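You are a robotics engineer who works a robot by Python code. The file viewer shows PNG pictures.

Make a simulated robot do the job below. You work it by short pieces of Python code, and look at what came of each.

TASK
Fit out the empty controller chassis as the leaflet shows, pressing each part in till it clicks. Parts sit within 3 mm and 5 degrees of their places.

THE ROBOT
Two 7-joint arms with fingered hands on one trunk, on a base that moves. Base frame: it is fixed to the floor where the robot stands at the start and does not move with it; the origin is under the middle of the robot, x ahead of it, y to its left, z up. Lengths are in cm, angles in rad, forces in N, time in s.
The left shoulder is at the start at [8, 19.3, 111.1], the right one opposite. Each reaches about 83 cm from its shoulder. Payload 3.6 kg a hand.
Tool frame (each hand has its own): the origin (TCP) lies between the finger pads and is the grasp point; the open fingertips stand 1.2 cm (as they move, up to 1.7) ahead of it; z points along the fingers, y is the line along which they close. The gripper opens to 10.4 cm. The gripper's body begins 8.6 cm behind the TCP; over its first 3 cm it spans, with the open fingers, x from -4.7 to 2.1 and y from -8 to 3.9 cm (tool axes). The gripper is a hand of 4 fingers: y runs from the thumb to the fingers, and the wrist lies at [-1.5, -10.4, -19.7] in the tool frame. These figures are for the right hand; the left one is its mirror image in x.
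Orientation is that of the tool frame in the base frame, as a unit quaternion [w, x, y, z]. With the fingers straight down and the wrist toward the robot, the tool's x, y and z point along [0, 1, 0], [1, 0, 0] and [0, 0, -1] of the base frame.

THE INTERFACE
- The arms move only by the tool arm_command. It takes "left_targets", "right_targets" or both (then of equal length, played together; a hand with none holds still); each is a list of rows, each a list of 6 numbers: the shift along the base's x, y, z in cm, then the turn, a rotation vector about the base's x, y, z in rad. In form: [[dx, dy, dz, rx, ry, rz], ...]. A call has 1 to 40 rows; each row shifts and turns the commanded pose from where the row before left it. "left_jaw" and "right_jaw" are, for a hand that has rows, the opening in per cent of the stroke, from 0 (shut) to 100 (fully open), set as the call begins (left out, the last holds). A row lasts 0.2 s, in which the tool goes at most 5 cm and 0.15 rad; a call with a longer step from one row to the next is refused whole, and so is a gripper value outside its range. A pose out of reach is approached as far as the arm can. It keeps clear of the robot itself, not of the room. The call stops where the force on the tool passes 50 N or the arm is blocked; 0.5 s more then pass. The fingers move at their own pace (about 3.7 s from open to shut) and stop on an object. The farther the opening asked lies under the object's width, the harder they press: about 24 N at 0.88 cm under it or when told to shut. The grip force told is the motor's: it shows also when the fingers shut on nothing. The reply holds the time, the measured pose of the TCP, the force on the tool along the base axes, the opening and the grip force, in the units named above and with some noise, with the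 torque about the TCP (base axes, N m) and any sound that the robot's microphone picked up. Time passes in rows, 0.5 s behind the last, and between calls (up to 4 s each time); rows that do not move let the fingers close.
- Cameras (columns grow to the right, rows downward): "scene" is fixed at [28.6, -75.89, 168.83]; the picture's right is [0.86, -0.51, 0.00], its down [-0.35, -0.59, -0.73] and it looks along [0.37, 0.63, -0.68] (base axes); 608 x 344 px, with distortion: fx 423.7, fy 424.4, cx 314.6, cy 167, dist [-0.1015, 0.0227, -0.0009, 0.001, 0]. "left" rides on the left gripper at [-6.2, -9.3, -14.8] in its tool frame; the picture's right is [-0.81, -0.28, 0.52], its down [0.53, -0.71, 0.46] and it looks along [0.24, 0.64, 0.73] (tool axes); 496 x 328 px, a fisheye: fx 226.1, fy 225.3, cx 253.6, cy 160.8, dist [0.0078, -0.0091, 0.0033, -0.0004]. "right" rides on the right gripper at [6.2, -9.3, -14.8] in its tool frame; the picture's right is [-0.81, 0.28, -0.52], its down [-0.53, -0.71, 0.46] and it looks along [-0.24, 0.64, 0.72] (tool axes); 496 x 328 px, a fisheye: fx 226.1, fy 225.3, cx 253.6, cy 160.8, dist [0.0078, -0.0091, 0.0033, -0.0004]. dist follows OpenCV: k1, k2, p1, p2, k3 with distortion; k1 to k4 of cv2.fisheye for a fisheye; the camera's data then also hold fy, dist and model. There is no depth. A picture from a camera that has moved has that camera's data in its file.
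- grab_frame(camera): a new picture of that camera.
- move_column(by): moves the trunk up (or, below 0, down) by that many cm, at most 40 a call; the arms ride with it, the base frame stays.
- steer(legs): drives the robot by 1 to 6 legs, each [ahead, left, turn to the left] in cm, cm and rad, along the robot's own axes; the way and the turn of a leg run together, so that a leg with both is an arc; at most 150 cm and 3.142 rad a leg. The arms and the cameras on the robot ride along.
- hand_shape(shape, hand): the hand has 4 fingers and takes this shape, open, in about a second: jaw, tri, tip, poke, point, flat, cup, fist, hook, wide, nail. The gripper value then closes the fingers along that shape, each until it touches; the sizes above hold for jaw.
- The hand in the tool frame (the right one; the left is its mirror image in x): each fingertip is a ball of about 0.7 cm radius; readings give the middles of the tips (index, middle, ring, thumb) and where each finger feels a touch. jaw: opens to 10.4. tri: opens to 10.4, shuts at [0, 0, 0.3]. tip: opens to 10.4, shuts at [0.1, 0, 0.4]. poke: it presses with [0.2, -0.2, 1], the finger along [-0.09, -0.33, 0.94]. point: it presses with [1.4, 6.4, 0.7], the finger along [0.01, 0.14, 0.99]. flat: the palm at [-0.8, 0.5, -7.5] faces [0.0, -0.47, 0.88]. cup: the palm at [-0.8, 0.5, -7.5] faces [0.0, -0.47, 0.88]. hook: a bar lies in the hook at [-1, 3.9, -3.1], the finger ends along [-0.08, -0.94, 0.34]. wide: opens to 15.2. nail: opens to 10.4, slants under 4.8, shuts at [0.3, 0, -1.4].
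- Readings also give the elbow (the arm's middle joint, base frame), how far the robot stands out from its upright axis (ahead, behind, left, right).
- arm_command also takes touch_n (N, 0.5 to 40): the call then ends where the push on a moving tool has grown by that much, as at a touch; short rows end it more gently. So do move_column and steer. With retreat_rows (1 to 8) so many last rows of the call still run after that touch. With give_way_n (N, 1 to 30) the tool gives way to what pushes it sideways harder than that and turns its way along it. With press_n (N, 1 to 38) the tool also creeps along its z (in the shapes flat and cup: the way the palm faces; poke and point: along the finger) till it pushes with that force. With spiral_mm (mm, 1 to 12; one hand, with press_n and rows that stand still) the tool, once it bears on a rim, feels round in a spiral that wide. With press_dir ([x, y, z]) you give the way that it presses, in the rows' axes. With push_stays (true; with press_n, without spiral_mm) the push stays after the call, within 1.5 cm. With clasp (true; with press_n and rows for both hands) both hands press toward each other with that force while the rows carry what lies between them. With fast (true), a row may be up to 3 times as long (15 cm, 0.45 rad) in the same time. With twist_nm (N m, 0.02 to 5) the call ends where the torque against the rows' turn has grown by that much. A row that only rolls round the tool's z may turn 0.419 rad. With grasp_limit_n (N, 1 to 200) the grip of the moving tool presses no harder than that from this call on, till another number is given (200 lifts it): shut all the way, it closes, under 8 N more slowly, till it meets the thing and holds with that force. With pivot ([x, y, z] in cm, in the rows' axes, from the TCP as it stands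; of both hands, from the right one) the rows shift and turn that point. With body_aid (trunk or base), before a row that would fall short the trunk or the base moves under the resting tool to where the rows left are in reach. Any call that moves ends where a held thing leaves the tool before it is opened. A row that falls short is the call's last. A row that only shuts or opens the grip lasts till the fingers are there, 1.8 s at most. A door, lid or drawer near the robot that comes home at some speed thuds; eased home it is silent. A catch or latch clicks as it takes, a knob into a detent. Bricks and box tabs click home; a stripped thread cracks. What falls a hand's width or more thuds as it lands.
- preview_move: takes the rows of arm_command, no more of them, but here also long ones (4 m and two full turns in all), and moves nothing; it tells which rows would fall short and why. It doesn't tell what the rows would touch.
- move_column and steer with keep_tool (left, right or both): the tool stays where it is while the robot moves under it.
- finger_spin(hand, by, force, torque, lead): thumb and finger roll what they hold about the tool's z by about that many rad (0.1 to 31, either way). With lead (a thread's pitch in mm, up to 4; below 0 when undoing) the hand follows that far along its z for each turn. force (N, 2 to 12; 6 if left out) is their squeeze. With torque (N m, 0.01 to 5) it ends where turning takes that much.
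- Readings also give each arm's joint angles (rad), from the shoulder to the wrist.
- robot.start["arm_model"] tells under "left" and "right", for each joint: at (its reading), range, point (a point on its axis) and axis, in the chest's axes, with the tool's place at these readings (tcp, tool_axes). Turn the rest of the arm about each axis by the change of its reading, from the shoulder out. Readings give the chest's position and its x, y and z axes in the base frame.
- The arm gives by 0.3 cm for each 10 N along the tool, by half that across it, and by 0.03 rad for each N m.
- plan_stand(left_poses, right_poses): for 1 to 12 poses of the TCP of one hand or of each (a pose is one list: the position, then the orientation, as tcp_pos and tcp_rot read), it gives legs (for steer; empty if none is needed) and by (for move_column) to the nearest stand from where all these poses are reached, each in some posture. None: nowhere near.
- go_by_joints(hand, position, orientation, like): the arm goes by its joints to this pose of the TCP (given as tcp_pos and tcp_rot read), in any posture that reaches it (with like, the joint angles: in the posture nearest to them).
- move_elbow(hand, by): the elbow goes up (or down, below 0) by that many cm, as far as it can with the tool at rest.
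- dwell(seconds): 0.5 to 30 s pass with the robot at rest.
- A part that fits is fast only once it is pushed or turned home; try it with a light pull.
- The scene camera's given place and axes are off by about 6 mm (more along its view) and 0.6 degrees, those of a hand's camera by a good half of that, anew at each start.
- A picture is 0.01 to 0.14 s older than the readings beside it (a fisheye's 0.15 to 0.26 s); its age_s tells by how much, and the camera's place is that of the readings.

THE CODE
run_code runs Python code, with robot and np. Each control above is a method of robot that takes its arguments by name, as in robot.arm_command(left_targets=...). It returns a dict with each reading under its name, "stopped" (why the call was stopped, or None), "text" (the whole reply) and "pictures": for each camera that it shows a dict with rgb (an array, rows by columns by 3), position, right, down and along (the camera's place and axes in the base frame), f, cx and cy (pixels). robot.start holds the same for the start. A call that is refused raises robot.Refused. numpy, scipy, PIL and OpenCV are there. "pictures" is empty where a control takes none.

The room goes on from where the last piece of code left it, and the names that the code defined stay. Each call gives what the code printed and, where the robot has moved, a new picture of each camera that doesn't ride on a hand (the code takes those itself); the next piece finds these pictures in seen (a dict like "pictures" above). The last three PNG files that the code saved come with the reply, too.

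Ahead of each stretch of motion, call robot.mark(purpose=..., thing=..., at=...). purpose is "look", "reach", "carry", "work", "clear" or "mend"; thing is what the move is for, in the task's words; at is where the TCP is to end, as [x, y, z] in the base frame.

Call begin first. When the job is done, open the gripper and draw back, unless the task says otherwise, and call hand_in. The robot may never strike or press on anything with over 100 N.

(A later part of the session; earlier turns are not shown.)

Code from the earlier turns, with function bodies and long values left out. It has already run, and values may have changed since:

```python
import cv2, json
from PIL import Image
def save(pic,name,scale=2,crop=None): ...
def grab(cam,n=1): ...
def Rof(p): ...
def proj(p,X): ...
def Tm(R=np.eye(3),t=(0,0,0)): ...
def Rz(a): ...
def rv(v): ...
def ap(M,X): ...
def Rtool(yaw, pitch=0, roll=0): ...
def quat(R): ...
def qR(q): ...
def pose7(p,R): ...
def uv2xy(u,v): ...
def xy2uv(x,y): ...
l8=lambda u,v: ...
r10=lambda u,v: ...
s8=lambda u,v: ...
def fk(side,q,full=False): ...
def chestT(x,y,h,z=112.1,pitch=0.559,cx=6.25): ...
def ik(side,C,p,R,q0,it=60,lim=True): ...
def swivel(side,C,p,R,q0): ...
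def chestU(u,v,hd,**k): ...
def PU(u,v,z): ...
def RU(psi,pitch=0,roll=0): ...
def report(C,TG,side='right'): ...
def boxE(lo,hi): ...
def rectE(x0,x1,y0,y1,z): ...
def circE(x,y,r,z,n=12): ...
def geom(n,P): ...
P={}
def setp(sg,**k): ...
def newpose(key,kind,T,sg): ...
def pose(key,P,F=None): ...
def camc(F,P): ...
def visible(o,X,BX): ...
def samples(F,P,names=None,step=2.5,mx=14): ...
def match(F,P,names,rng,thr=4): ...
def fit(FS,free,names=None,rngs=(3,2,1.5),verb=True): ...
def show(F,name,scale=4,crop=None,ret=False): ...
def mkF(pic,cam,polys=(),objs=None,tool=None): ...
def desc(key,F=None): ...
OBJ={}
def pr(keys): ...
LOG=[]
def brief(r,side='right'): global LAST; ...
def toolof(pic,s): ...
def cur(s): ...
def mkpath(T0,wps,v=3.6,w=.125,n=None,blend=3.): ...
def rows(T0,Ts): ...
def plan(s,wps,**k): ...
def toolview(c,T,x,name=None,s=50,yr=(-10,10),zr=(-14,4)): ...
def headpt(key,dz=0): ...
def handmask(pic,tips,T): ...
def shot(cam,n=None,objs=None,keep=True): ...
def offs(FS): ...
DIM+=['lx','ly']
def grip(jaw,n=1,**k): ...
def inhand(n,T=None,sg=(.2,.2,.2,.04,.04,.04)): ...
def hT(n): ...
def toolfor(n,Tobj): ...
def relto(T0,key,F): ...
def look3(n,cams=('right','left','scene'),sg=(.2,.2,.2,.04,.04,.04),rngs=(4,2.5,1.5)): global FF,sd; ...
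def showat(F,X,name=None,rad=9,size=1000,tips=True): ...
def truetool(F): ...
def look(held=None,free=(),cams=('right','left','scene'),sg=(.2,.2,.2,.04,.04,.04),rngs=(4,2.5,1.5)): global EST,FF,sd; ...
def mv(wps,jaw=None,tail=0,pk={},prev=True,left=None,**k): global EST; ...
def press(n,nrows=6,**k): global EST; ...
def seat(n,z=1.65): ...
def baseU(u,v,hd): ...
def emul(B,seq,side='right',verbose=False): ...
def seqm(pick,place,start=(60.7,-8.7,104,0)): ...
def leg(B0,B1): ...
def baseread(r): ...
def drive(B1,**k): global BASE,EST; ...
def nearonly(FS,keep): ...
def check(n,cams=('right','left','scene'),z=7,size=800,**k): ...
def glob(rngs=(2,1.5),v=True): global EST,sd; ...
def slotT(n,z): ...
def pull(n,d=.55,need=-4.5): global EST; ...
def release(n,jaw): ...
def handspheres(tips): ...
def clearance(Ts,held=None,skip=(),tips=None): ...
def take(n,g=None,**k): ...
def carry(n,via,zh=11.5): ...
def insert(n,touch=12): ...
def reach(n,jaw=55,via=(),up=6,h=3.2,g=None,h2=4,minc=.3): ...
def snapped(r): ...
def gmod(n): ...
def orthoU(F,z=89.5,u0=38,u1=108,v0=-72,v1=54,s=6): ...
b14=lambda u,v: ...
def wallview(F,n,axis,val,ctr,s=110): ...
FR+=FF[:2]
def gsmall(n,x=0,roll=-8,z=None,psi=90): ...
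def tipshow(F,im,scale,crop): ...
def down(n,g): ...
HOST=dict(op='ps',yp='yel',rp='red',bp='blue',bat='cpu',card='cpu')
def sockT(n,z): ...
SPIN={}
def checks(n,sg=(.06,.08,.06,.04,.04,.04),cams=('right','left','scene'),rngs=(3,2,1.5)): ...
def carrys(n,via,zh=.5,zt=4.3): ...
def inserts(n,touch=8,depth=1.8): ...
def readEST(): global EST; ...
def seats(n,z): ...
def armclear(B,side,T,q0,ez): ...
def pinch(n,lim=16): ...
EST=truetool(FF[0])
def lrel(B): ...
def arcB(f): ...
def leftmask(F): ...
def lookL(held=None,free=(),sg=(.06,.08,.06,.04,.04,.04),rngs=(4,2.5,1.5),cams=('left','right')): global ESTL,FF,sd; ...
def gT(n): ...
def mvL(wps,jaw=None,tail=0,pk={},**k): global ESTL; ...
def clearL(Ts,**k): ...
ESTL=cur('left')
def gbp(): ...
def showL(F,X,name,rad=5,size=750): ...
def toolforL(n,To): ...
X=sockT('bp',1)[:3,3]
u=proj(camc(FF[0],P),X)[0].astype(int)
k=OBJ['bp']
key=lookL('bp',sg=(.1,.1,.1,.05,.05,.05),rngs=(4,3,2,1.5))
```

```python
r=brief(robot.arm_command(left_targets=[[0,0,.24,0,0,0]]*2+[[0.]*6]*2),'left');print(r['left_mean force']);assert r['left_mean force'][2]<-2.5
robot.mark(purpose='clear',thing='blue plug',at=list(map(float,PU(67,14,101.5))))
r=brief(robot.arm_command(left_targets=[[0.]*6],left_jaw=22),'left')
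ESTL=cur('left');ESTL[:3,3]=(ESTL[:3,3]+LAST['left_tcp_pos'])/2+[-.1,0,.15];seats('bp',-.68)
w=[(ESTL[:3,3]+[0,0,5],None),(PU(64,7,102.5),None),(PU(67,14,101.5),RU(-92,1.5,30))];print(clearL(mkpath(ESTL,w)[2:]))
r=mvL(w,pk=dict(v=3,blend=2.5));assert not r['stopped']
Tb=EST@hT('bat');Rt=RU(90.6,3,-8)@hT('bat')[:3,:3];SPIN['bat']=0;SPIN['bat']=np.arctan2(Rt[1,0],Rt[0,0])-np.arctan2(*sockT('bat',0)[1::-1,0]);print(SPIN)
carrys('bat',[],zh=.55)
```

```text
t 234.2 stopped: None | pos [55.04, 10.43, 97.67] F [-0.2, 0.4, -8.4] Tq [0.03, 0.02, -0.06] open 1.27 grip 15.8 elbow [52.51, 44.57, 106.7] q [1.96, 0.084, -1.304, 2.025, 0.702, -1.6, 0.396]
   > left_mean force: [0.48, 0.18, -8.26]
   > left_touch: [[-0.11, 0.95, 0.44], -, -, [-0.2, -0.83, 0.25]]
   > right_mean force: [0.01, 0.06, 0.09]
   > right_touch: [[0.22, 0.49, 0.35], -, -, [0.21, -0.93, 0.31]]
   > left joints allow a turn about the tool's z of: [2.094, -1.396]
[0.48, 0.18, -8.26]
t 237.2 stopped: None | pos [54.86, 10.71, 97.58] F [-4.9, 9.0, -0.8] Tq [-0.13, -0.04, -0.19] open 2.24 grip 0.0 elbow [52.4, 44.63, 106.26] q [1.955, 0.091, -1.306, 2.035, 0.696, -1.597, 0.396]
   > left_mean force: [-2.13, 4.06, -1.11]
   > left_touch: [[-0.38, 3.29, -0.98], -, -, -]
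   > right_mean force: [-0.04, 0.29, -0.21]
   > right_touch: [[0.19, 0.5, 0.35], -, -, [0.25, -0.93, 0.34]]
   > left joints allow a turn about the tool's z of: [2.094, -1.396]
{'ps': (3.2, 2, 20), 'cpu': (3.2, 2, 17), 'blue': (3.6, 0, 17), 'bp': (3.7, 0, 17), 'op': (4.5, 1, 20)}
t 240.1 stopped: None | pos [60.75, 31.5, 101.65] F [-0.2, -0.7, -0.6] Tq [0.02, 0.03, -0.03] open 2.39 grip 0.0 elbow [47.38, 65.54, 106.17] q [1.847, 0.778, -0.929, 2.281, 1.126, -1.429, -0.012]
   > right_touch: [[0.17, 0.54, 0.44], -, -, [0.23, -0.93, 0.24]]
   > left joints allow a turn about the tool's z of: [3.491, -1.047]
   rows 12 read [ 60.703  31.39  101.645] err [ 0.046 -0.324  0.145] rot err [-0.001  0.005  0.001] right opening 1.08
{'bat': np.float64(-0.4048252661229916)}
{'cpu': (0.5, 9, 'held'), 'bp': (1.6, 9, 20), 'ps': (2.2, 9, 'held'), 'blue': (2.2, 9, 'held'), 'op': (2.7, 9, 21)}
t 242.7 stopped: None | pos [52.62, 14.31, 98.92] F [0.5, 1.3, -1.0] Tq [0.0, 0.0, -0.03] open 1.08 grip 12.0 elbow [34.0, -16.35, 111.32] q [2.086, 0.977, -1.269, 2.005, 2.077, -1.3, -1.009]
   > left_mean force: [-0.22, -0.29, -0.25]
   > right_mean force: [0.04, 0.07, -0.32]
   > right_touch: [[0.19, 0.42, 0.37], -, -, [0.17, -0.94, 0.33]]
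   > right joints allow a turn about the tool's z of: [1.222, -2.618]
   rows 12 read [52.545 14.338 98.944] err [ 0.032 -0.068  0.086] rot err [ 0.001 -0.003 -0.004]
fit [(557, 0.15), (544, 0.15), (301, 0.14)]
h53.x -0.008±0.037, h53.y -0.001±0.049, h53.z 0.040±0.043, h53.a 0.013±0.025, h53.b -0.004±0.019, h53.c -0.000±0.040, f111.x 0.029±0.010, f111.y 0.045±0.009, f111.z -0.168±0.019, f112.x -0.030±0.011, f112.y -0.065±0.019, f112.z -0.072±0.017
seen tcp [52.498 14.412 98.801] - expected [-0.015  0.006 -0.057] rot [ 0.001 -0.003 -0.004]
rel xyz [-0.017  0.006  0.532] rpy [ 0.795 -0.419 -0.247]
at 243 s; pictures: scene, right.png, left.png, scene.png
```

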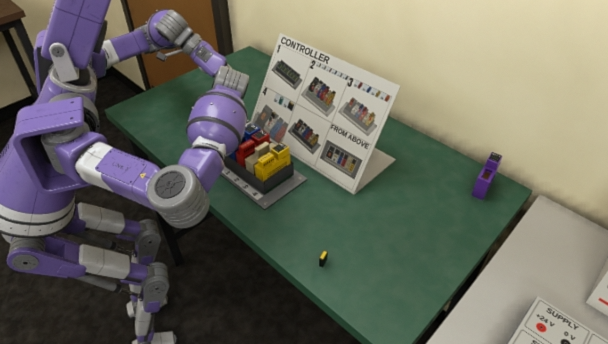

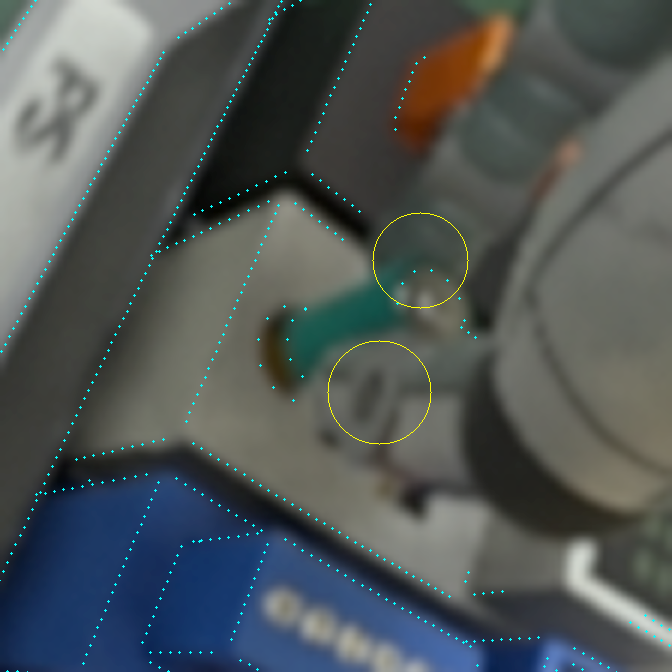

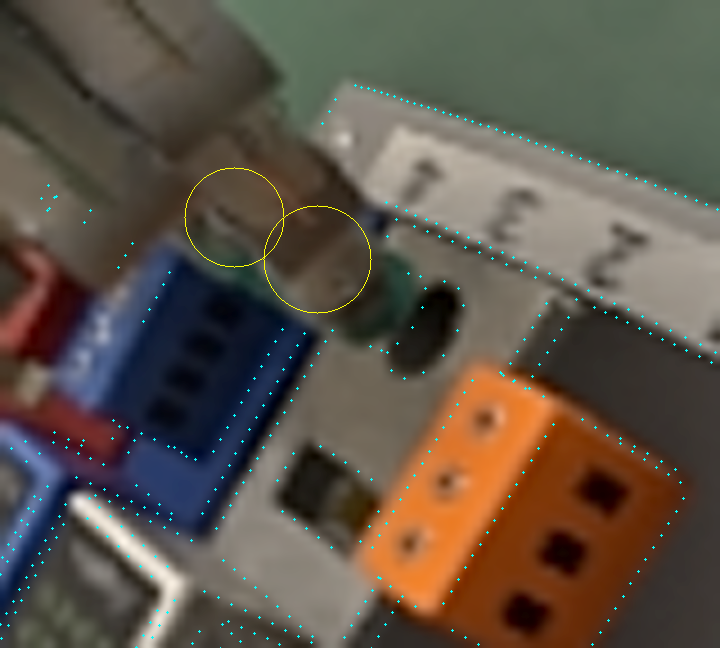

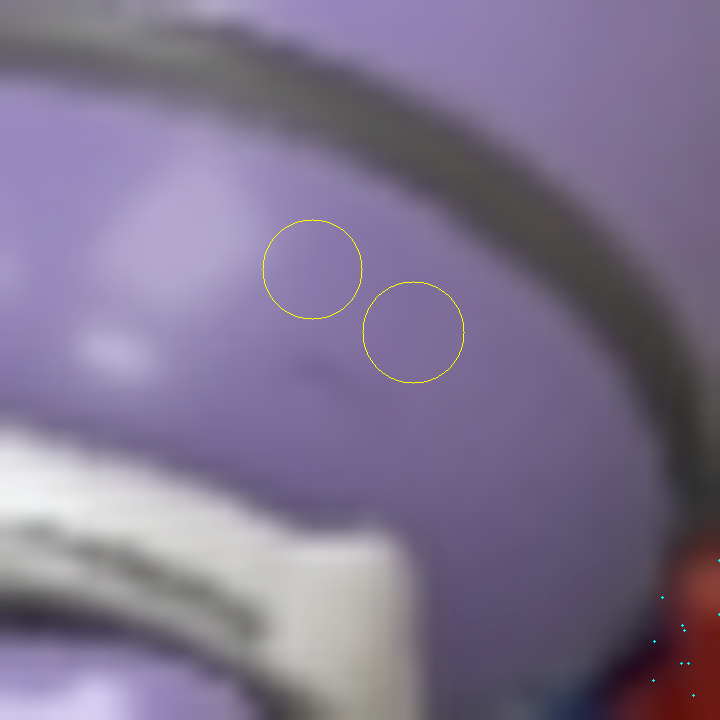

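```python
Fpre=list(FF)
r=inserts('bat',touch=7,depth=2.0)
print(r['right_fingertips'])
sd=fit(Fpre[:2]+FF[:2],['rpS','bpS','opS','ypS'],names=['rp','bp','op','yp'],rngs=(3,2,1.5));pr(['rpS'])
for n in('rp','bp','op','yp'):print(n,relto(sockT(n,0),n+'S',FF[0])[1])
showat(Fpre[0],sockT('rp',1)[:3,3],'scene.png',rad=6,size=800)
```

```text
t 245.1 stopped: stopped in row 9 (right hand): the force on the tool changed by as much as was asked; the commanded pose now lies on the row's line, as far along as the tool got | pos [52.59, 14.45, 97.61] F [-1.8, 1.5, 0.8] Tq [0.0, 0.02, 0.03] open 1.09 grip 12.4 elbow [34.19, -16.13, 110.82] q [2.063, 0.967, -1.276, 2.004, 2.056, -1.302, -1.016]
   > right_touch: [[0.07, 0.55, 0.43], -, -, [0.15, -0.78, 0.15]]
   > right joints allow a turn about the tool's z of: [1.222, -2.618]
   > stopped in row 9 (right hand): the force on the tool changed by as much as was asked; the commanded pose now lies on the row's line, as far along as the tool got
   rows 14 read [52.493 14.454 97.727] err [-0.04   0.021  1.461] rot err [0.001 0.001 0.005]
fit [(547, 0.15), (513, 0.15), (293, 0.13)]
h54.x 0.035±0.081, h54.y 0.042±0.087, h54.z 0.108±0.112, h54.a -0.033±0.041, h54.b 0.025±0.032, h54.c 0.000±0.050, f113.x 0.024±0.009, f113.y 0.027±0.008, f113.z -0.259±0.018, f114.x -0.021±0.011, f114.y -0.063±0.019, f114.z -0.113±0.018
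seen tcp [52.42  14.486 97.586] - expected [-0.073  0.031 -0.142] rot [0. 0. 0.]
rel xyz [-0.085  0.082 -0.572] rpy [-1.826  1.506  0.242]
[[0.03, 0.99, 0.49], [-0.87, -0.25, -5.93], [-2.53, -0.36, -6.48], [0.09, -1.29, 0.21]]
fit [(109, 0.11), (44, 0.09), (112, 0.1), (36, 0.09)]
rpS.x 0.011±0.084, rpS.y -0.017±0.048, rpS.z 0.043±0.086, rpS.a 0.004±0.019, rpS.b -0.007±0.010, rpS.c -0.008±0.007
rp rel xyz [ 0.011 -0.017 -0.657] rpy [ 0.207 -0.417 -0.442]
bp rel xyz [ 0.012 -0.058 -0.645] rpy [-1.548 -0.558 -0.373]
op rel xyz [-0.034 -0.002 -0.685] rpy [0.414 0.169 0.527]
yp rel xyz [ 0.    -0.003 -0.616] rpy [-0.006  0.129  0.039]
at 245 s; pictures: scene, right.png, left.png, scene.png
```

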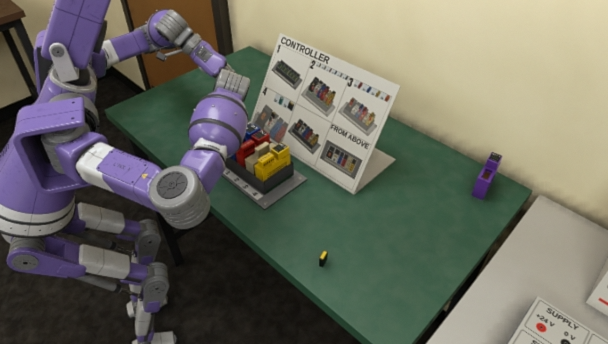

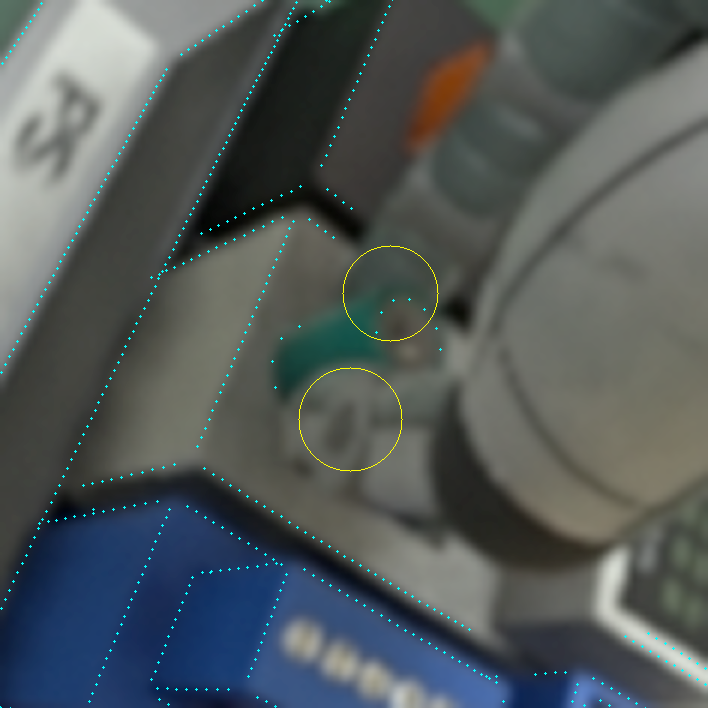

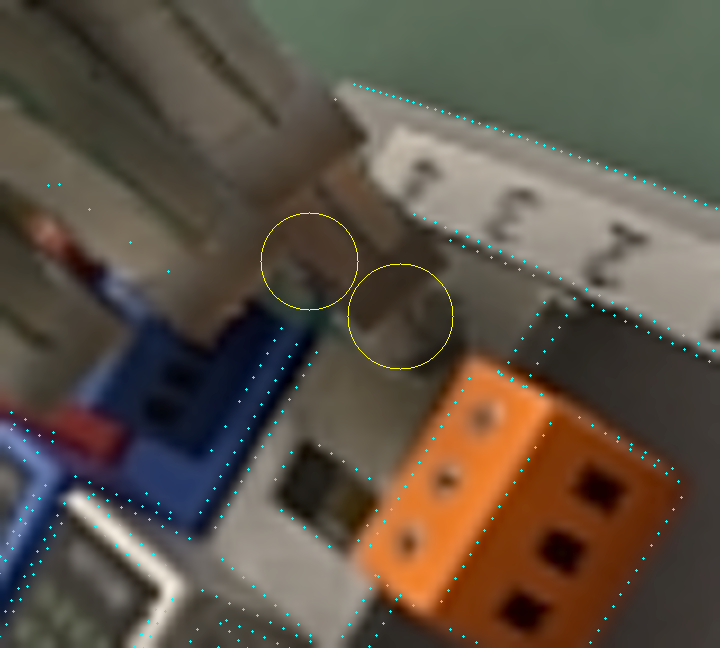

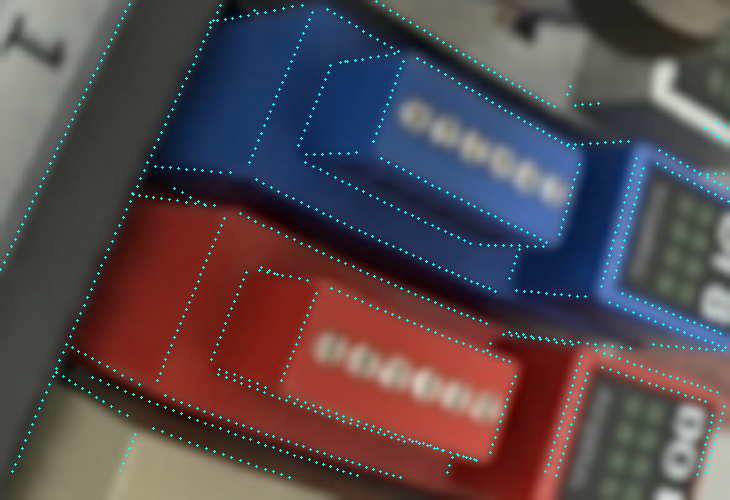

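```python
r=mv([(EST[:3,3]+[0,0,-1.3],None)],pk=dict(v=.2,blend=.1),touch_n=11)
checks('bat',sg=(.1,.1,.15,.05,.05,.05));print(r['right_fingertips'])
```

```text
t 246.8 stopped: stopped in row 6 (right hand): the force on the tool changed by as much as was asked; the commanded pose now lies on the row's line, as far along as the tool got | pos [52.58, 14.52, 97.54] F [-1.3, 2.0, 1.5] Tq [0.03, 0.01, 0.02] open 1.17 grip 11.5 elbow [34.02, -16.27, 110.69] q [2.056, 0.967, -1.272, 2.004, 2.051, -1.3, -1.016]
   > right_touch: [[0.13, 0.6, 0.36], -, -, [0.13, -0.91, 0.14]]
   > right joints allow a turn about the tool's z of: [1.222, -2.618]
   > stopped in row 6 (right hand): the force on the tool changed by as much as was asked; the commanded pose now lies on the row's line, as far along as the tool got
   rows 9 read [52.522 14.518 97.519] err [0.102 0.032 1.233] rot err [-0.001  0.002  0.001]
fit [(548, 0.14), (497, 0.14), (291, 0.14)]
h55.x 0.005±0.079, h55.y 0.011±0.088, h55.z 0.038±0.096, h55.a 0.000±0.037, h55.b -0.007±0.031, h55.c -0.000±0.050, f115.x 0.039±0.009, f115.y -0.015±0.008, f115.z -0.099±0.018, f116.x -0.005±0.011, f116.y -0.046±0.020, f116.z -0.130±0.018
seen tcp [52.503 14.5   97.4  ] - expected [-0.019 -0.017 -0.119] rot [-0.  0.  0.]
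rel xyz [-0.002  0.117 -0.721] rpy [-1.855  1.193  0.308]
[[0.03, 0.99, 0.49], [-0.87, -0.25, -5.93], [-2.53, -0.36, -6.48], [0.05, -1.38, 0.23]]
at 247 s; pictures: scene, right.png, left.png, scene.png
```

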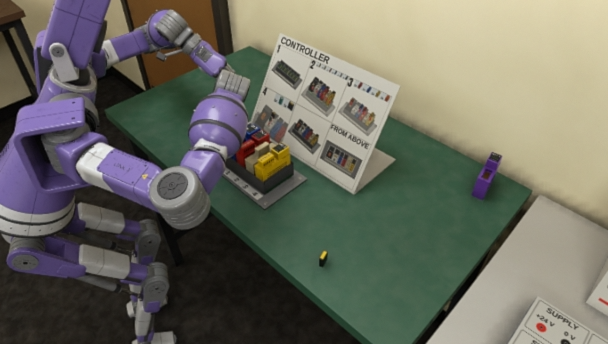

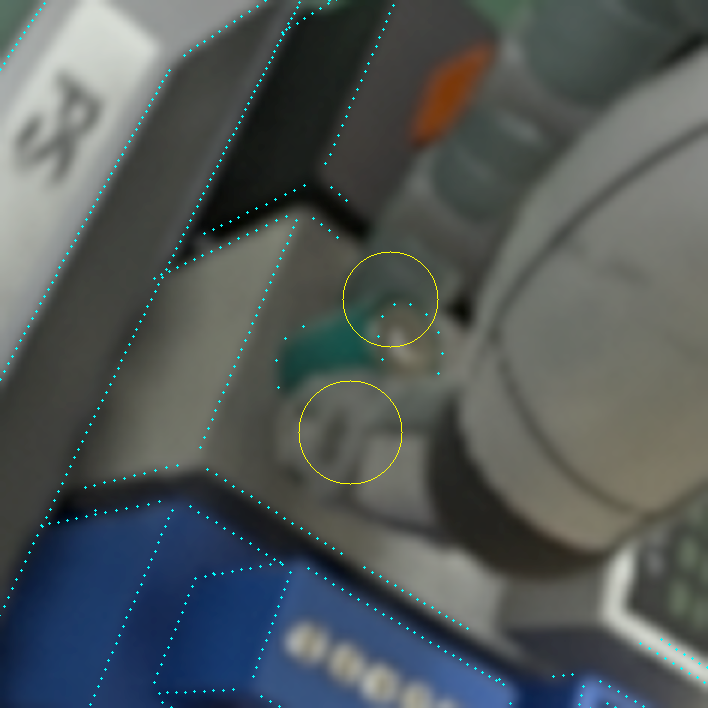

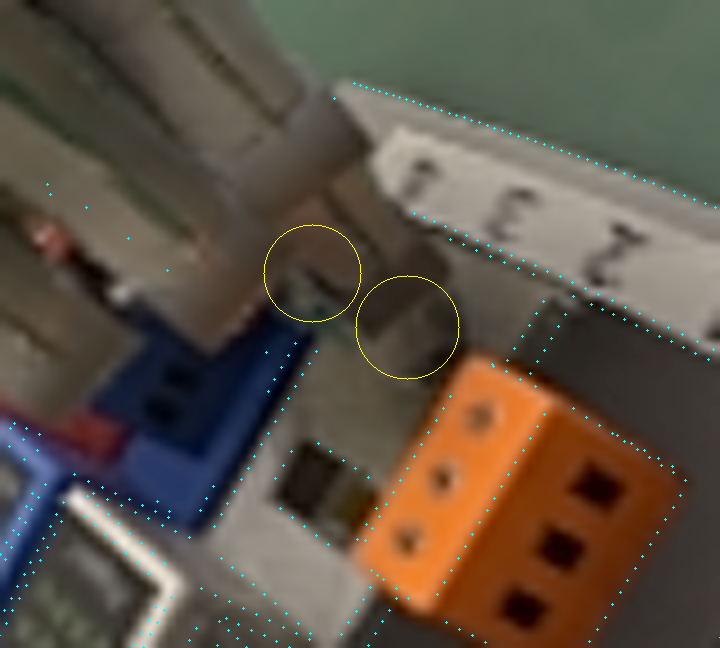

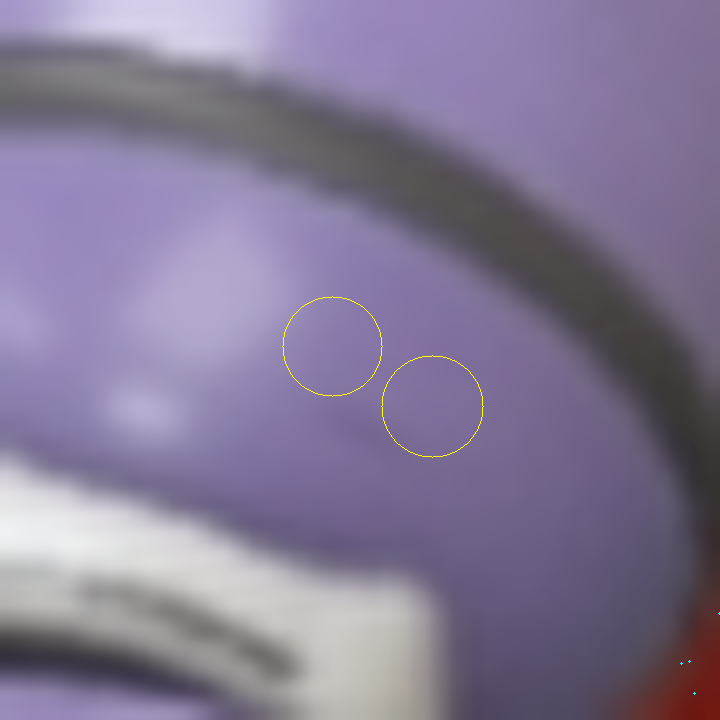

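```python
import inspect
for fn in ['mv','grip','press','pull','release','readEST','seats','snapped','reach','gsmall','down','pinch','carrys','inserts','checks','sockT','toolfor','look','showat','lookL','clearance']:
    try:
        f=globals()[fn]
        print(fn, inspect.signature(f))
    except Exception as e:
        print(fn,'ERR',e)
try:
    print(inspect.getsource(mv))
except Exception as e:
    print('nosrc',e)
print(LAST['text'] if isinstance(LAST,dict) else LAST)
print(EST)
print({k:v for k,v in P.items() if 'bat' in k or 'card' in k or 'cpu' in k})
```

```text
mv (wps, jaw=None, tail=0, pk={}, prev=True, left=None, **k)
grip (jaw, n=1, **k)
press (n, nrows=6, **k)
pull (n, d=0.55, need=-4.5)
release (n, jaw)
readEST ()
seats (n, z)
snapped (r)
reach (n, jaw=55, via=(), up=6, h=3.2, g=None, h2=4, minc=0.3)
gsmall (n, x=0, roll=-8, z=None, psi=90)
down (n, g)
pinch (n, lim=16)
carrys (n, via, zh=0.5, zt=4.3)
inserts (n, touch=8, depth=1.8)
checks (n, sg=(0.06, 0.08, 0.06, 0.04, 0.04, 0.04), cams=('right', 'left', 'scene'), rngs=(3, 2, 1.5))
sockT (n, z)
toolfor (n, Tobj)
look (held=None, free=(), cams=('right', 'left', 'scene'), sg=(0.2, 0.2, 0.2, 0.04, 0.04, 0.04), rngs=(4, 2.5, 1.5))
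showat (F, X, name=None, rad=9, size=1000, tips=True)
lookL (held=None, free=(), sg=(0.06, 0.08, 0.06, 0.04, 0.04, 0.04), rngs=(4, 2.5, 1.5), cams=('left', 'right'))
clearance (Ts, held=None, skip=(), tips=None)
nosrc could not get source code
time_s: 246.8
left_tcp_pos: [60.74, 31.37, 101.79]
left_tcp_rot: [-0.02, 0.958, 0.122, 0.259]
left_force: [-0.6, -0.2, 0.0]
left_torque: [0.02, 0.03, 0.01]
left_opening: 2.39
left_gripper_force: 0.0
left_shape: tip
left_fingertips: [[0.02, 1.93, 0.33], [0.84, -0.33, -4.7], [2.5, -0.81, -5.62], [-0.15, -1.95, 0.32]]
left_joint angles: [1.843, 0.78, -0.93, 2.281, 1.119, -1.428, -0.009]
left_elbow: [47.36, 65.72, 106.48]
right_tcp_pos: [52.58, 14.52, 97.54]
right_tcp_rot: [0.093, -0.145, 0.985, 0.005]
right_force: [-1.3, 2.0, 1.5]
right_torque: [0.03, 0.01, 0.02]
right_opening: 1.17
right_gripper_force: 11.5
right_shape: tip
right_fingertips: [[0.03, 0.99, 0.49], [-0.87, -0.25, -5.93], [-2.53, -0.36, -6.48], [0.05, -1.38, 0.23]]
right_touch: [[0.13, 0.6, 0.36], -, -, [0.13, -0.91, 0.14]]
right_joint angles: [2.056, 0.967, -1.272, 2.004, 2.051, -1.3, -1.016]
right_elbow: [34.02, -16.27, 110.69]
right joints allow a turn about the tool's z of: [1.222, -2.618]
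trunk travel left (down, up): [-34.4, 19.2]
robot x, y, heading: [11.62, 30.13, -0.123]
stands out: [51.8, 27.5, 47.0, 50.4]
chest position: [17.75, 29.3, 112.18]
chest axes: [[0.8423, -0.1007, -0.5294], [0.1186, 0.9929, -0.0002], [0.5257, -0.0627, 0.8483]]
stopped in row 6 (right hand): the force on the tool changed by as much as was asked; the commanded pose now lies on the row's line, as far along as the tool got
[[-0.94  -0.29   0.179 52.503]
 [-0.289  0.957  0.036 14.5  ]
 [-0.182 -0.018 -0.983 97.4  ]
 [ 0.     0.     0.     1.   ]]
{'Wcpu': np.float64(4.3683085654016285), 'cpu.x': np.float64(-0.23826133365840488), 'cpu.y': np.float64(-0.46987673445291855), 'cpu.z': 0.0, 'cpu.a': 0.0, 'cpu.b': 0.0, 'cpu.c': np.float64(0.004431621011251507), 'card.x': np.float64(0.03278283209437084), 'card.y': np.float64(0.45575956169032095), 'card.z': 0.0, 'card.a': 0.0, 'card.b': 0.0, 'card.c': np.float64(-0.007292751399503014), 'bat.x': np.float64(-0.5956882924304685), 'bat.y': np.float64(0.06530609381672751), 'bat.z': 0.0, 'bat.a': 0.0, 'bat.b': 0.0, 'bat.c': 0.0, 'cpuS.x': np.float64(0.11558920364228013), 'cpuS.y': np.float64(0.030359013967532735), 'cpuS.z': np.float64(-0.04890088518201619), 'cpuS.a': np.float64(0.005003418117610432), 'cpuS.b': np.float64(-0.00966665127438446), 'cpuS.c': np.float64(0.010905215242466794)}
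at 247 s; pictures: none, as the robot has not moved
```

```python
print(OBJ.keys())
print(OBJ['bat'])
print(OBJ['card'])
print(OBJ['cpuS'])
FL=grab('left',3); FR=grab('right',3)
X=EST[:3,3]-np.array([0,0,1.0])
showat(FL,X,'a.png',rad=5,size=1000,tips=False)
showat(FR,X,'b.png',rad=5,size=1000,tips=False)
```

```text
dict_keys(['red', 'ps', 'cpu', 'blue', 'bei', 'yel', 'pur', 'rp', 'yp', 'op', 'card', 'bat', 'ch', 'leaf', 'bp'])
h55
card
Traceback (most recent call last):
  File "code76", line 4, in <module>
    print(OBJ['cpuS'])
          ~~~^^^^^^^^
KeyError: 'cpuS'
at 247 s; pictures: none, as the robot has not moved
```

```python
FL=grab('left',3); FR=grab('right',3)
X=EST[:3,3]-np.array([0,0,1.0])
showat(FL,X,'a.png',rad=5,size=1000,tips=False)
showat(FR,X,'b.png',rad=5,size=1000,tips=False)
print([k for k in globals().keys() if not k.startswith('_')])
```

```text
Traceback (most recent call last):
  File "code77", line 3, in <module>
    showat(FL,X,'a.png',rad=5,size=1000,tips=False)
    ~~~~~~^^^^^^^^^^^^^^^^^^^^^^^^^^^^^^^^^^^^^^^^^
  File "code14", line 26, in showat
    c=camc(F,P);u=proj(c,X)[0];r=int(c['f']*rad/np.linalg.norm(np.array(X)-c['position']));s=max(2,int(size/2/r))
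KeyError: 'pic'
at 247 s; pictures: none, as the robot has not moved
```

```python
def crop(pic,X,name,rad=5,size=1000):
    u=proj(pic,np.array(X,float))[0]; r=int(pic['f']*rad/np.linalg.norm(np.array(X)-pic['position']))
    im=pic['rgbf'] if 'rgbf' in pic else pic['rgb']
    im=np.clip(im,0,255).astype(np.uint8)
    x0,y0=int(u[0])-r,int(u[1])-r
    pad=cv2.copyMakeBorder(im,400,400,400,400,cv2.BORDER_CONSTANT)
    c=pad[y0+400:y0+400+2*r,x0+400:x0+400+2*r]
    c=cv2.resize(c,(size,size),interpolation=cv2.INTER_CUBIC)
    Image.fromarray(c).save(name)
X=EST[:3,3]-np.array([0,0,1.0])
crop(FL,X,'a.png',rad=5); crop(FR,X,'b.png',rad=5)
Image.fromarray(cv2.resize(FL['rgb'],None,fx=2.5,fy=2.5,interpolation=cv2.INTER_CUBIC)).save('c.png')
```

```text
at 247 s; pictures: a.png, b.png, c.png
```

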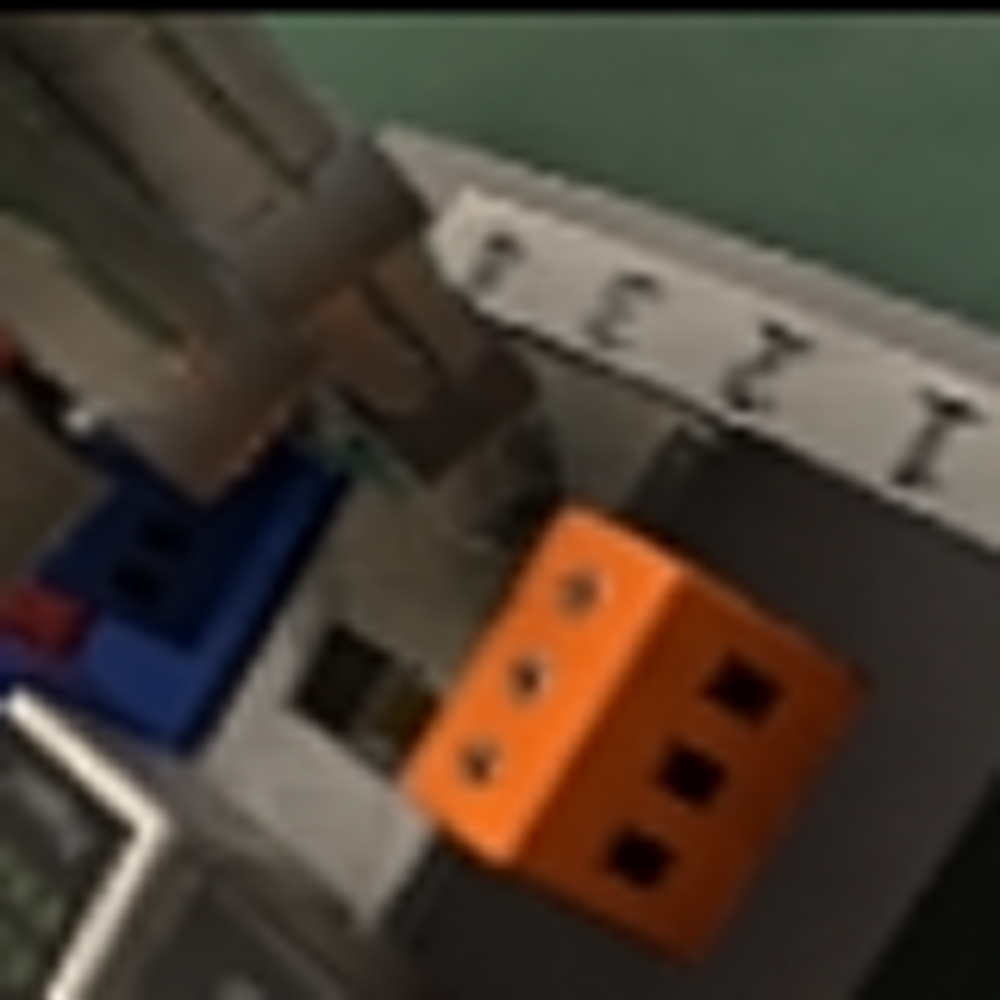

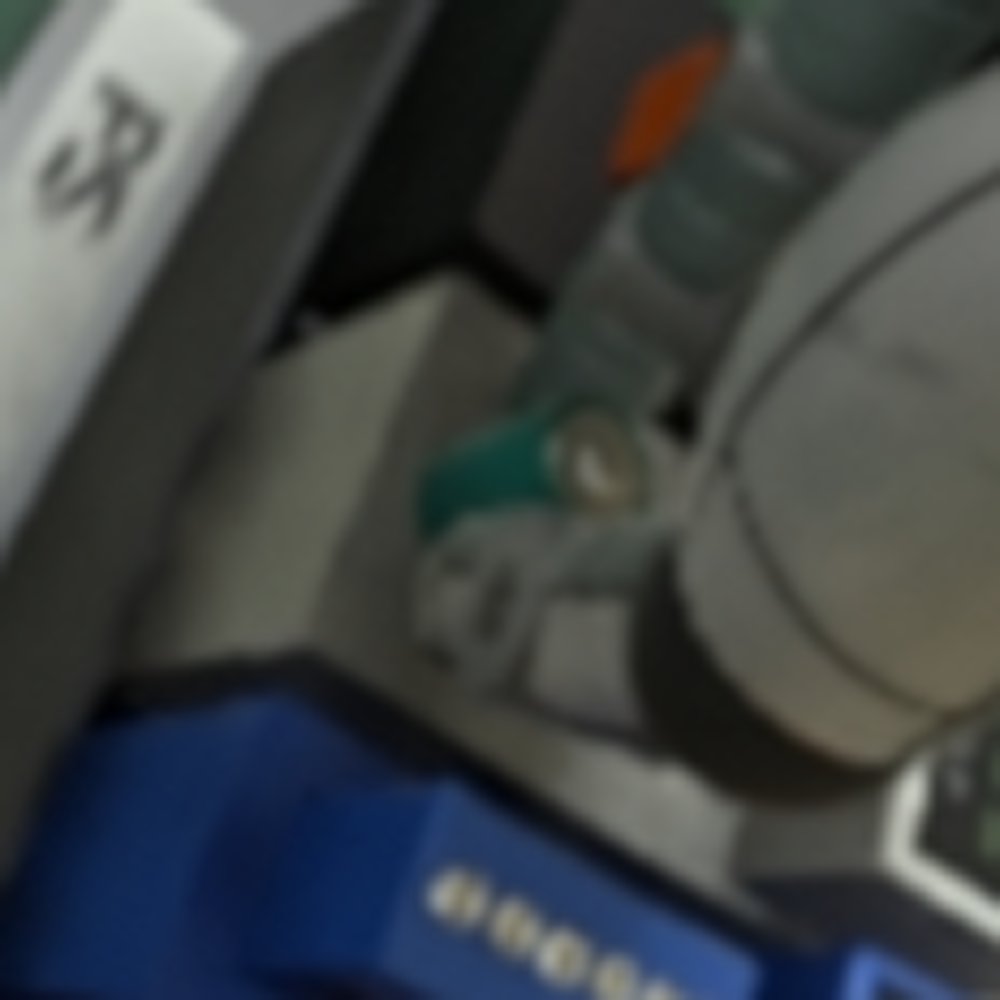

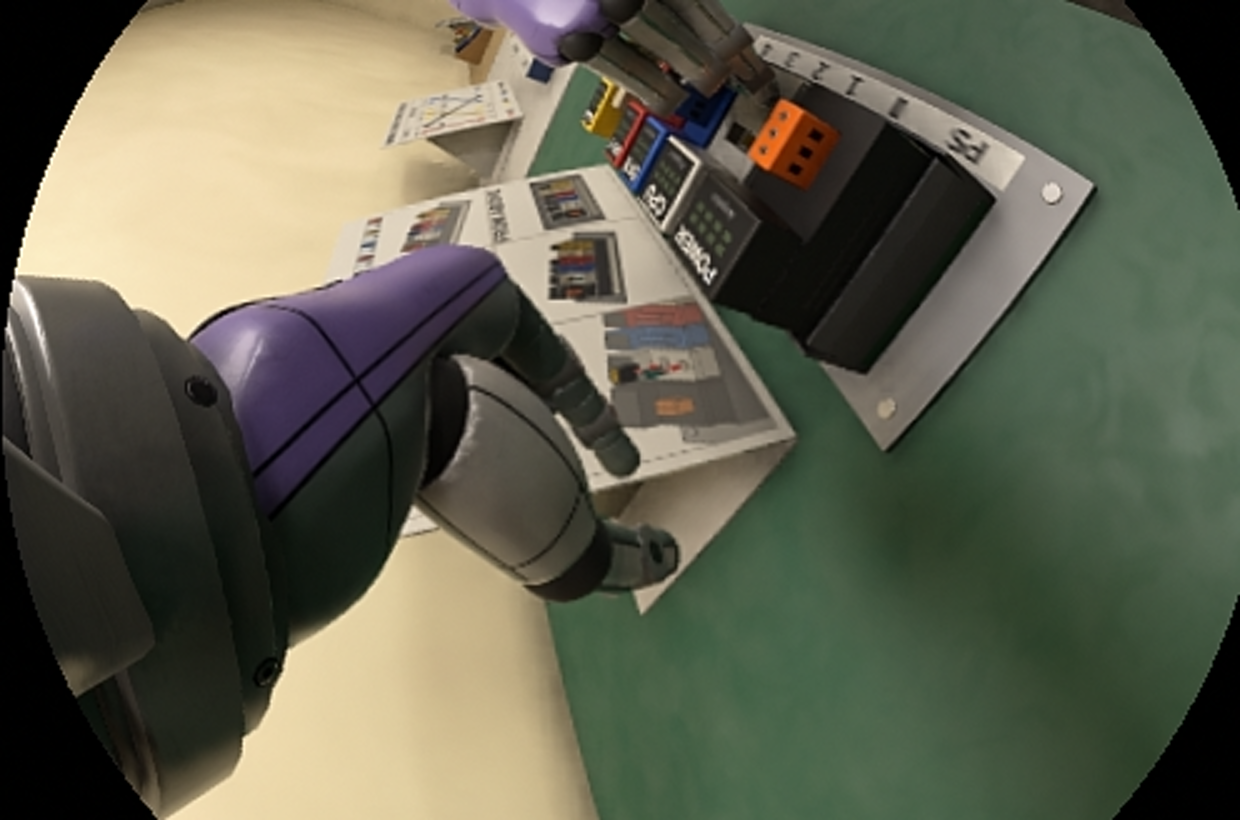

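```python
print(len(LOG)); print(type(LOG[-1]))
for r in LOG[-45:]:
    rr_=r if isinstance(r,dict) else r[-1]
    t=rr_['text']
    hs=[l for l in t.split('\n') if 'heard' in l or 'stopped' in l or 'press' in l]
    print(rr_['time_s'], np.round(rr_['right_tcp_pos'],2), rr_['right_force'], rr_['right_opening'], rr_['right_gripper_force'], '|L',np.round(rr_['left_tcp_pos'],2), rr_['left_force'], [h[:110] for h in hs])
print(DIM if 'DIM' in globals() else None)
print(HOST,SPIN)
print({k:round(float(v),3) for k,v in P.items() if '.' not in k})
```

```text
100
<class 'dict'>
138.1 [ 67.07 -10.75  90.2 ] [0.2, -0.5, 0.9] 3.75 0.1 |L [ 39.48  35.37 101.91] [0.0, -0.3, -1.3] []
140.2 [ 67.08 -10.75  90.21] [-0.4, -0.5, 1.0] 1.35 16.0 |L [ 39.48  35.37 101.91] [0.5, -0.3, 0.6] []
144.2 [52.39 19.94 98.9 ] [0.2, -0.2, -0.3] 1.38 16.1 |L [ 39.49  35.37 101.91] [0.4, 0.6, 0.1] []
146.8 [52.48 19.9  97.67] [1.3, 1.6, 1.4] 1.42 16.0 |L [ 39.48  35.37 101.91] [1.0, 0.1, 0.4] ['heard: snap', 'stopped in row 10 (right hand): the force on the tool changed by as much as was asked; the commanded pose now ']
147.9 [52.36 19.87 97.55] [2.7, 1.7, 7.6] 1.42 16.0 |L [ 39.48  35.36 101.92] [0.3, -0.1, -0.3] []
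148.8 [52.35 19.81 97.67] [0.7, 3.3, -2.8] 1.4 16.0 |L [ 39.5   35.42 101.89] [0.4, 0.1, -0.1] []
149.7 [52.37 19.8  97.71] [0.8, 4.4, -6.7] 1.39 16.0 |L [ 39.45  35.49 101.91] [-0.1, 0.3, -0.4] []
152.5 [52.37 19.8  97.66] [0.0, 0.1, -0.1] 2.85 0.1 |L [ 39.4   35.45 102.09] [0.6, -1.1, 0.3] []
157.5 [ 88.81 -17.51  93.06] [-0.1, -0.1, -0.7] 3.26 0.0 |L [ 39.41  35.45 102.09] [0.5, -0.3, -0.2] []
159.3 [ 88.65 -17.5   90.19] [0.3, 0.5, -0.2] 3.26 0.2 |L [ 39.4   35.45 102.08] [-0.6, 0.4, 0.0] []
160.8 [ 88.65 -17.51  90.23] [1.2, -0.4, 1.7] 0.97 16.0 |L [ 39.4   35.45 102.09] [0.6, -1.0, 0.1] []
162.0 [ 88.65 -17.66  92.1 ] [-0.5, 0.5, 0.0] 0.99 15.8 |L [ 39.4   35.45 102.09] [0.3, 0.1, -0.8] []
166.1 [57.87 -0.79 99.05] [0.7, -0.2, -0.4] 0.98 15.8 |L [ 39.4   35.45 102.09] [0.1, 0.1, 0.0] []
168.4 [58.04 -0.68 97.59] [2.3, 1.3, -5.3] 0.98 16.5 |L [ 39.43  35.47 102.08] [-0.6, -0.1, -1.7] ['heard: snap', 'stopped in row 9 (right hand): the force on the tool changed by as much as was asked; the commanded pose now l']
170.9 [58.06 -0.66 97.55] [-0.8, -0.2, 0.4] 2.29 0.1 |L [ 39.4   35.45 102.08] [0.8, 0.1, -0.2] []
174.4 [ 81.56 -32.4   99.29] [-0.4, 0.1, 0.5] 3.02 0.1 |L [ 39.39  35.45 102.09] [0.6, -0.3, 0.4] []
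176.7 [ 94.4  -34.44  99.24] [1.4, 0.0, 1.8] 3.02 0.1 |L [ 43.11  26.44 102.03] [-1.0, 0.5, -0.2] []
178.4 [ 96.72 -34.03  92.95] [0.0, -0.9, 0.7] 3.02 0.0 |L [ 43.1   26.44 102.03] [-0.9, 0.1, 0.2] []
180.2 [ 96.56 -34.29  90.17] [0.2, -0.1, -0.4] 3.02 0.0 |L [ 43.1   26.44 102.03] [-0.6, -0.2, -0.1] []
181.7 [ 96.55 -34.25  90.14] [-0.5, -0.2, -0.1] 1.18 15.9 |L [ 43.1   26.44 102.02] [0.5, -1.1, 0.8] []
186.9 [55.83  6.67 98.94] [-0.4, 0.4, -0.1] 1.15 15.7 |L [ 43.1   26.44 102.02] [-0.4, -0.3, 1.2] []
189.6 [55.76  6.94 97.65] [1.2, 0.6, 2.5] 1.15 15.9 |L [ 43.1   26.43 102.02] [0.4, -0.3, 0.6] ['heard: snap', 'stopped in row 11 (right hand): the force on the tool changed by as much as was asked; the commanded pose now ']
190.5 [55.92  6.83 97.8 ] [2.3, 1.9, -6.3] 1.12 15.8 |L [ 43.13  26.49 102.01] [-0.2, 0.4, 0.0] []
192.8 [55.83  6.72 97.74] [0.4, 0.0, 0.0] 2.71 0.0 |L [ 43.1   26.44 102.03] [0.3, 0.0, 0.1] []
198.8 [96.99 -4.36 93.04] [-0.5, 0.6, 0.2] 3.14 0.0 |L [ 43.1   26.43 102.03] [0.7, -0.2, 0.1] []
200.8 [97.04 -4.47 90.06] [0.9, -0.9, -0.5] 3.14 0.1 |L [ 43.1   26.44 102.02] [-0.4, -0.4, -0.4] []
202.5 [97.04 -4.47 90.06] [0.4, 0.0, 0.3] 0.97 11.8 |L [ 43.1   26.44 102.02] [0.3, -0.4, 0.0] []
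203.9 [96.95 -4.47 91.69] [0.8, 0.6, 0.6] 0.99 12.4 |L [ 43.1   26.44 102.02] [0.5, 0.9, 0.3] []
206.9 [ 87.01 -27.78 102.89] [-0.9, 0.5, 0.5] 1.01 12.1 |L [ 43.09  26.45 102.02] [-0.2, -0.2, 0.5] []
212.7 [ 54.81  -5.86 102.82] [0.2, 0.5, 0.7] 1.08 12.2 |L [ 56.93  63.82 101.87] [0.2, 0.0, -0.1] []
213.6 [ 54.77  -5.89 102.83] [-0.2, 0.5, -0.7] 1.08 11.9 |L [ 56.9   63.81 101.91] [0.2, -0.7, 0.3] []
217.5 [ 54.77  -5.9  102.83] [0.2, 0.7, -0.3] 1.08 12.3 |L [89.67 38.43 92.9 ] [0.2, -0.7, 0.2] []
219.4 [ 54.77  -5.9  102.83] [0.3, -0.2, 1.1] 1.08 12.2 |L [89.8  38.34 90.09] [0.3, -0.8, -0.3] []
220.9 [ 54.77  -5.9  102.83] [0.7, -0.4, 0.3] 1.08 12.2 |L [89.8  38.39 90.08] [-0.1, 0.2, 0.3] []
222.3 [ 54.77  -5.9  102.83] [0.8, 0.0, -0.5] 1.08 11.8 |L [89.82 38.4  92.12] [0.3, -0.5, -0.8] []
227.4 [ 54.77  -5.89 102.83] [-0.5, 0.4, -0.4] 1.08 12.2 |L [54.51 10.41 98.62] [0.8, -0.3, -0.3] []
229.6 [ 54.67  -5.74 102.83] [-0.7, -0.3, 0.2] 1.08 11.9 |L [54.53 10.58 98.23] [0.1, 0.0, 1.9] ['stopped in row 9 (left hand): the force on the tool changed by as much as was asked; the commanded pose now li']
230.9 [ 54.7   -5.75 102.83] [0.1, -0.9, -0.2] 1.08 11.7 |L [54.86 10.32 98.32] [0.1, -0.5, -1.2] []
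233.4 [ 54.69  -5.74 102.83] [0.3, 0.4, -0.2] 1.08 11.5 |L [54.93 10.33 97.53] [1.0, 0.7, 2.0] ['heard: snap', 'stopped in row 10 (left hand): the force on the tool changed by as much as was asked; the commanded pose now l']
234.2 [ 54.81  -5.93 102.8 ] [0.5, 0.3, 0.7] 1.08 12.1 |L [55.04 10.43 97.67] [-0.2, 0.4, -8.4] []
237.2 [ 54.87  -5.9  103.01] [0.6, 0.1, -0.3] 1.08 12.1 |L [54.86 10.71 97.58] [-4.9, 9.0, -0.8] []
240.1 [ 54.82  -5.9  102.83] [-0.1, 0.6, -0.1] 1.08 12.1 |L [ 60.75  31.5  101.65] [-0.2, -0.7, -0.6] []
242.7 [52.62 14.31 98.92] [0.5, 1.3, -1.0] 1.08 12.0 |L [ 60.77  31.34 101.76] [0.6, 1.0, 0.6] []
245.1 [52.59 14.45 97.61] [-1.8, 1.5, 0.8] 1.09 12.4 |L [ 60.74  31.36 101.79] [1.1, 0.7, -0.3] ['stopped in row 9 (right hand): the force on the tool changed by as much as was asked; the commanded pose now l']
246.8 [52.58 14.52 97.54] [-1.3, 2.0, 1.5] 1.17 11.5 |L [ 60.74  31.37 101.79] [-0.6, -0.2, 0.0] ['stopped in row 6 (right hand): the force on the tool changed by as much as was asked; the commanded pose now l']
['L', 'H', 'HH', 'HL', 'Wio', 'Wcpu', 'Wps', 'sx', 'sl', 'sw', 'psx', 'psl', 'psw', 'ksx', 'ksl', 'ksw', 'bsx', 'bsr', 'bH', 'bl', 'bw', 'bh', 'pl', 'pw', 'ph', 'ol', 'ow', 'kl', 'kw', 'kh', 'br', 'bth', 'hi', 'hb', 'lx', 'ly']
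{'op': 'ps', 'yp': 'yel', 'rp': 'red', 'bp': 'blue', 'bat': 'cpu', 'card': 'cpu'} {'bat': np.float64(-0.4048252661229916)}
{'hi': 0.116, 'hb': 0.061, 'fa': -0.198, 'fb': -0.367, 'L': 9.502, 'H': 6.519, 'HH': 8.857, 'HL': 3.861, 'Wio': 3.172, 'Wcpu': 4.368, 'Wps': 5.405, 'sx': -2.014, 'sl': 4.086, 'sw': 1.888, 'psx': -2.002, 'psl': 2.906, 'psw': 1.892, 'ksx': -0.757, 'ksl': 1.075, 'ksw': 2.683, 'bsx': -3.453, 'bsr': 0.755, 'bH': 6.417, 'bl': 3.867, 'bw': 1.302, 'bh': 8.785, 'pl': 3.919, 'pw': 1.72, 'ph': 2.669, 'ol': 2.712, 'ow': 1.741, 'kl': 2.619, 'kw': 0.791, 'kh': 3.001, 'br': 0.598, 'bth': 2.53, 'zt': 87.87, 'p0': -8.359, 'p1': 7.037, 'pW': 16.92, 'pz': 0.47, 'wa': 5.257, 'wb': 13.367, 'wz': 5.107, 'g0': -0.392, 'g1': 4.093, 'gw': 0.788, 'gz': 1.509, 's0': 10.11, 's1': 4.614, 's2': 0.217, 's3': -3.597, 's4': -7.374, 's5': -11.183, 'd0': 7.119, 'd1': 2.108, 'd2': -1.698, 'd3': -5.506, 'd4': -9.298, 'lu0': 69.9, 'lz0': 0.0, 'lu1': 84.7, 'lz1': 26.3, 'lv0': -35.2, 'lv1': 8.0, 'lx': 0.238, 'ly': 0.24}
at 247 s; pictures: none, as the robot has not moved
```

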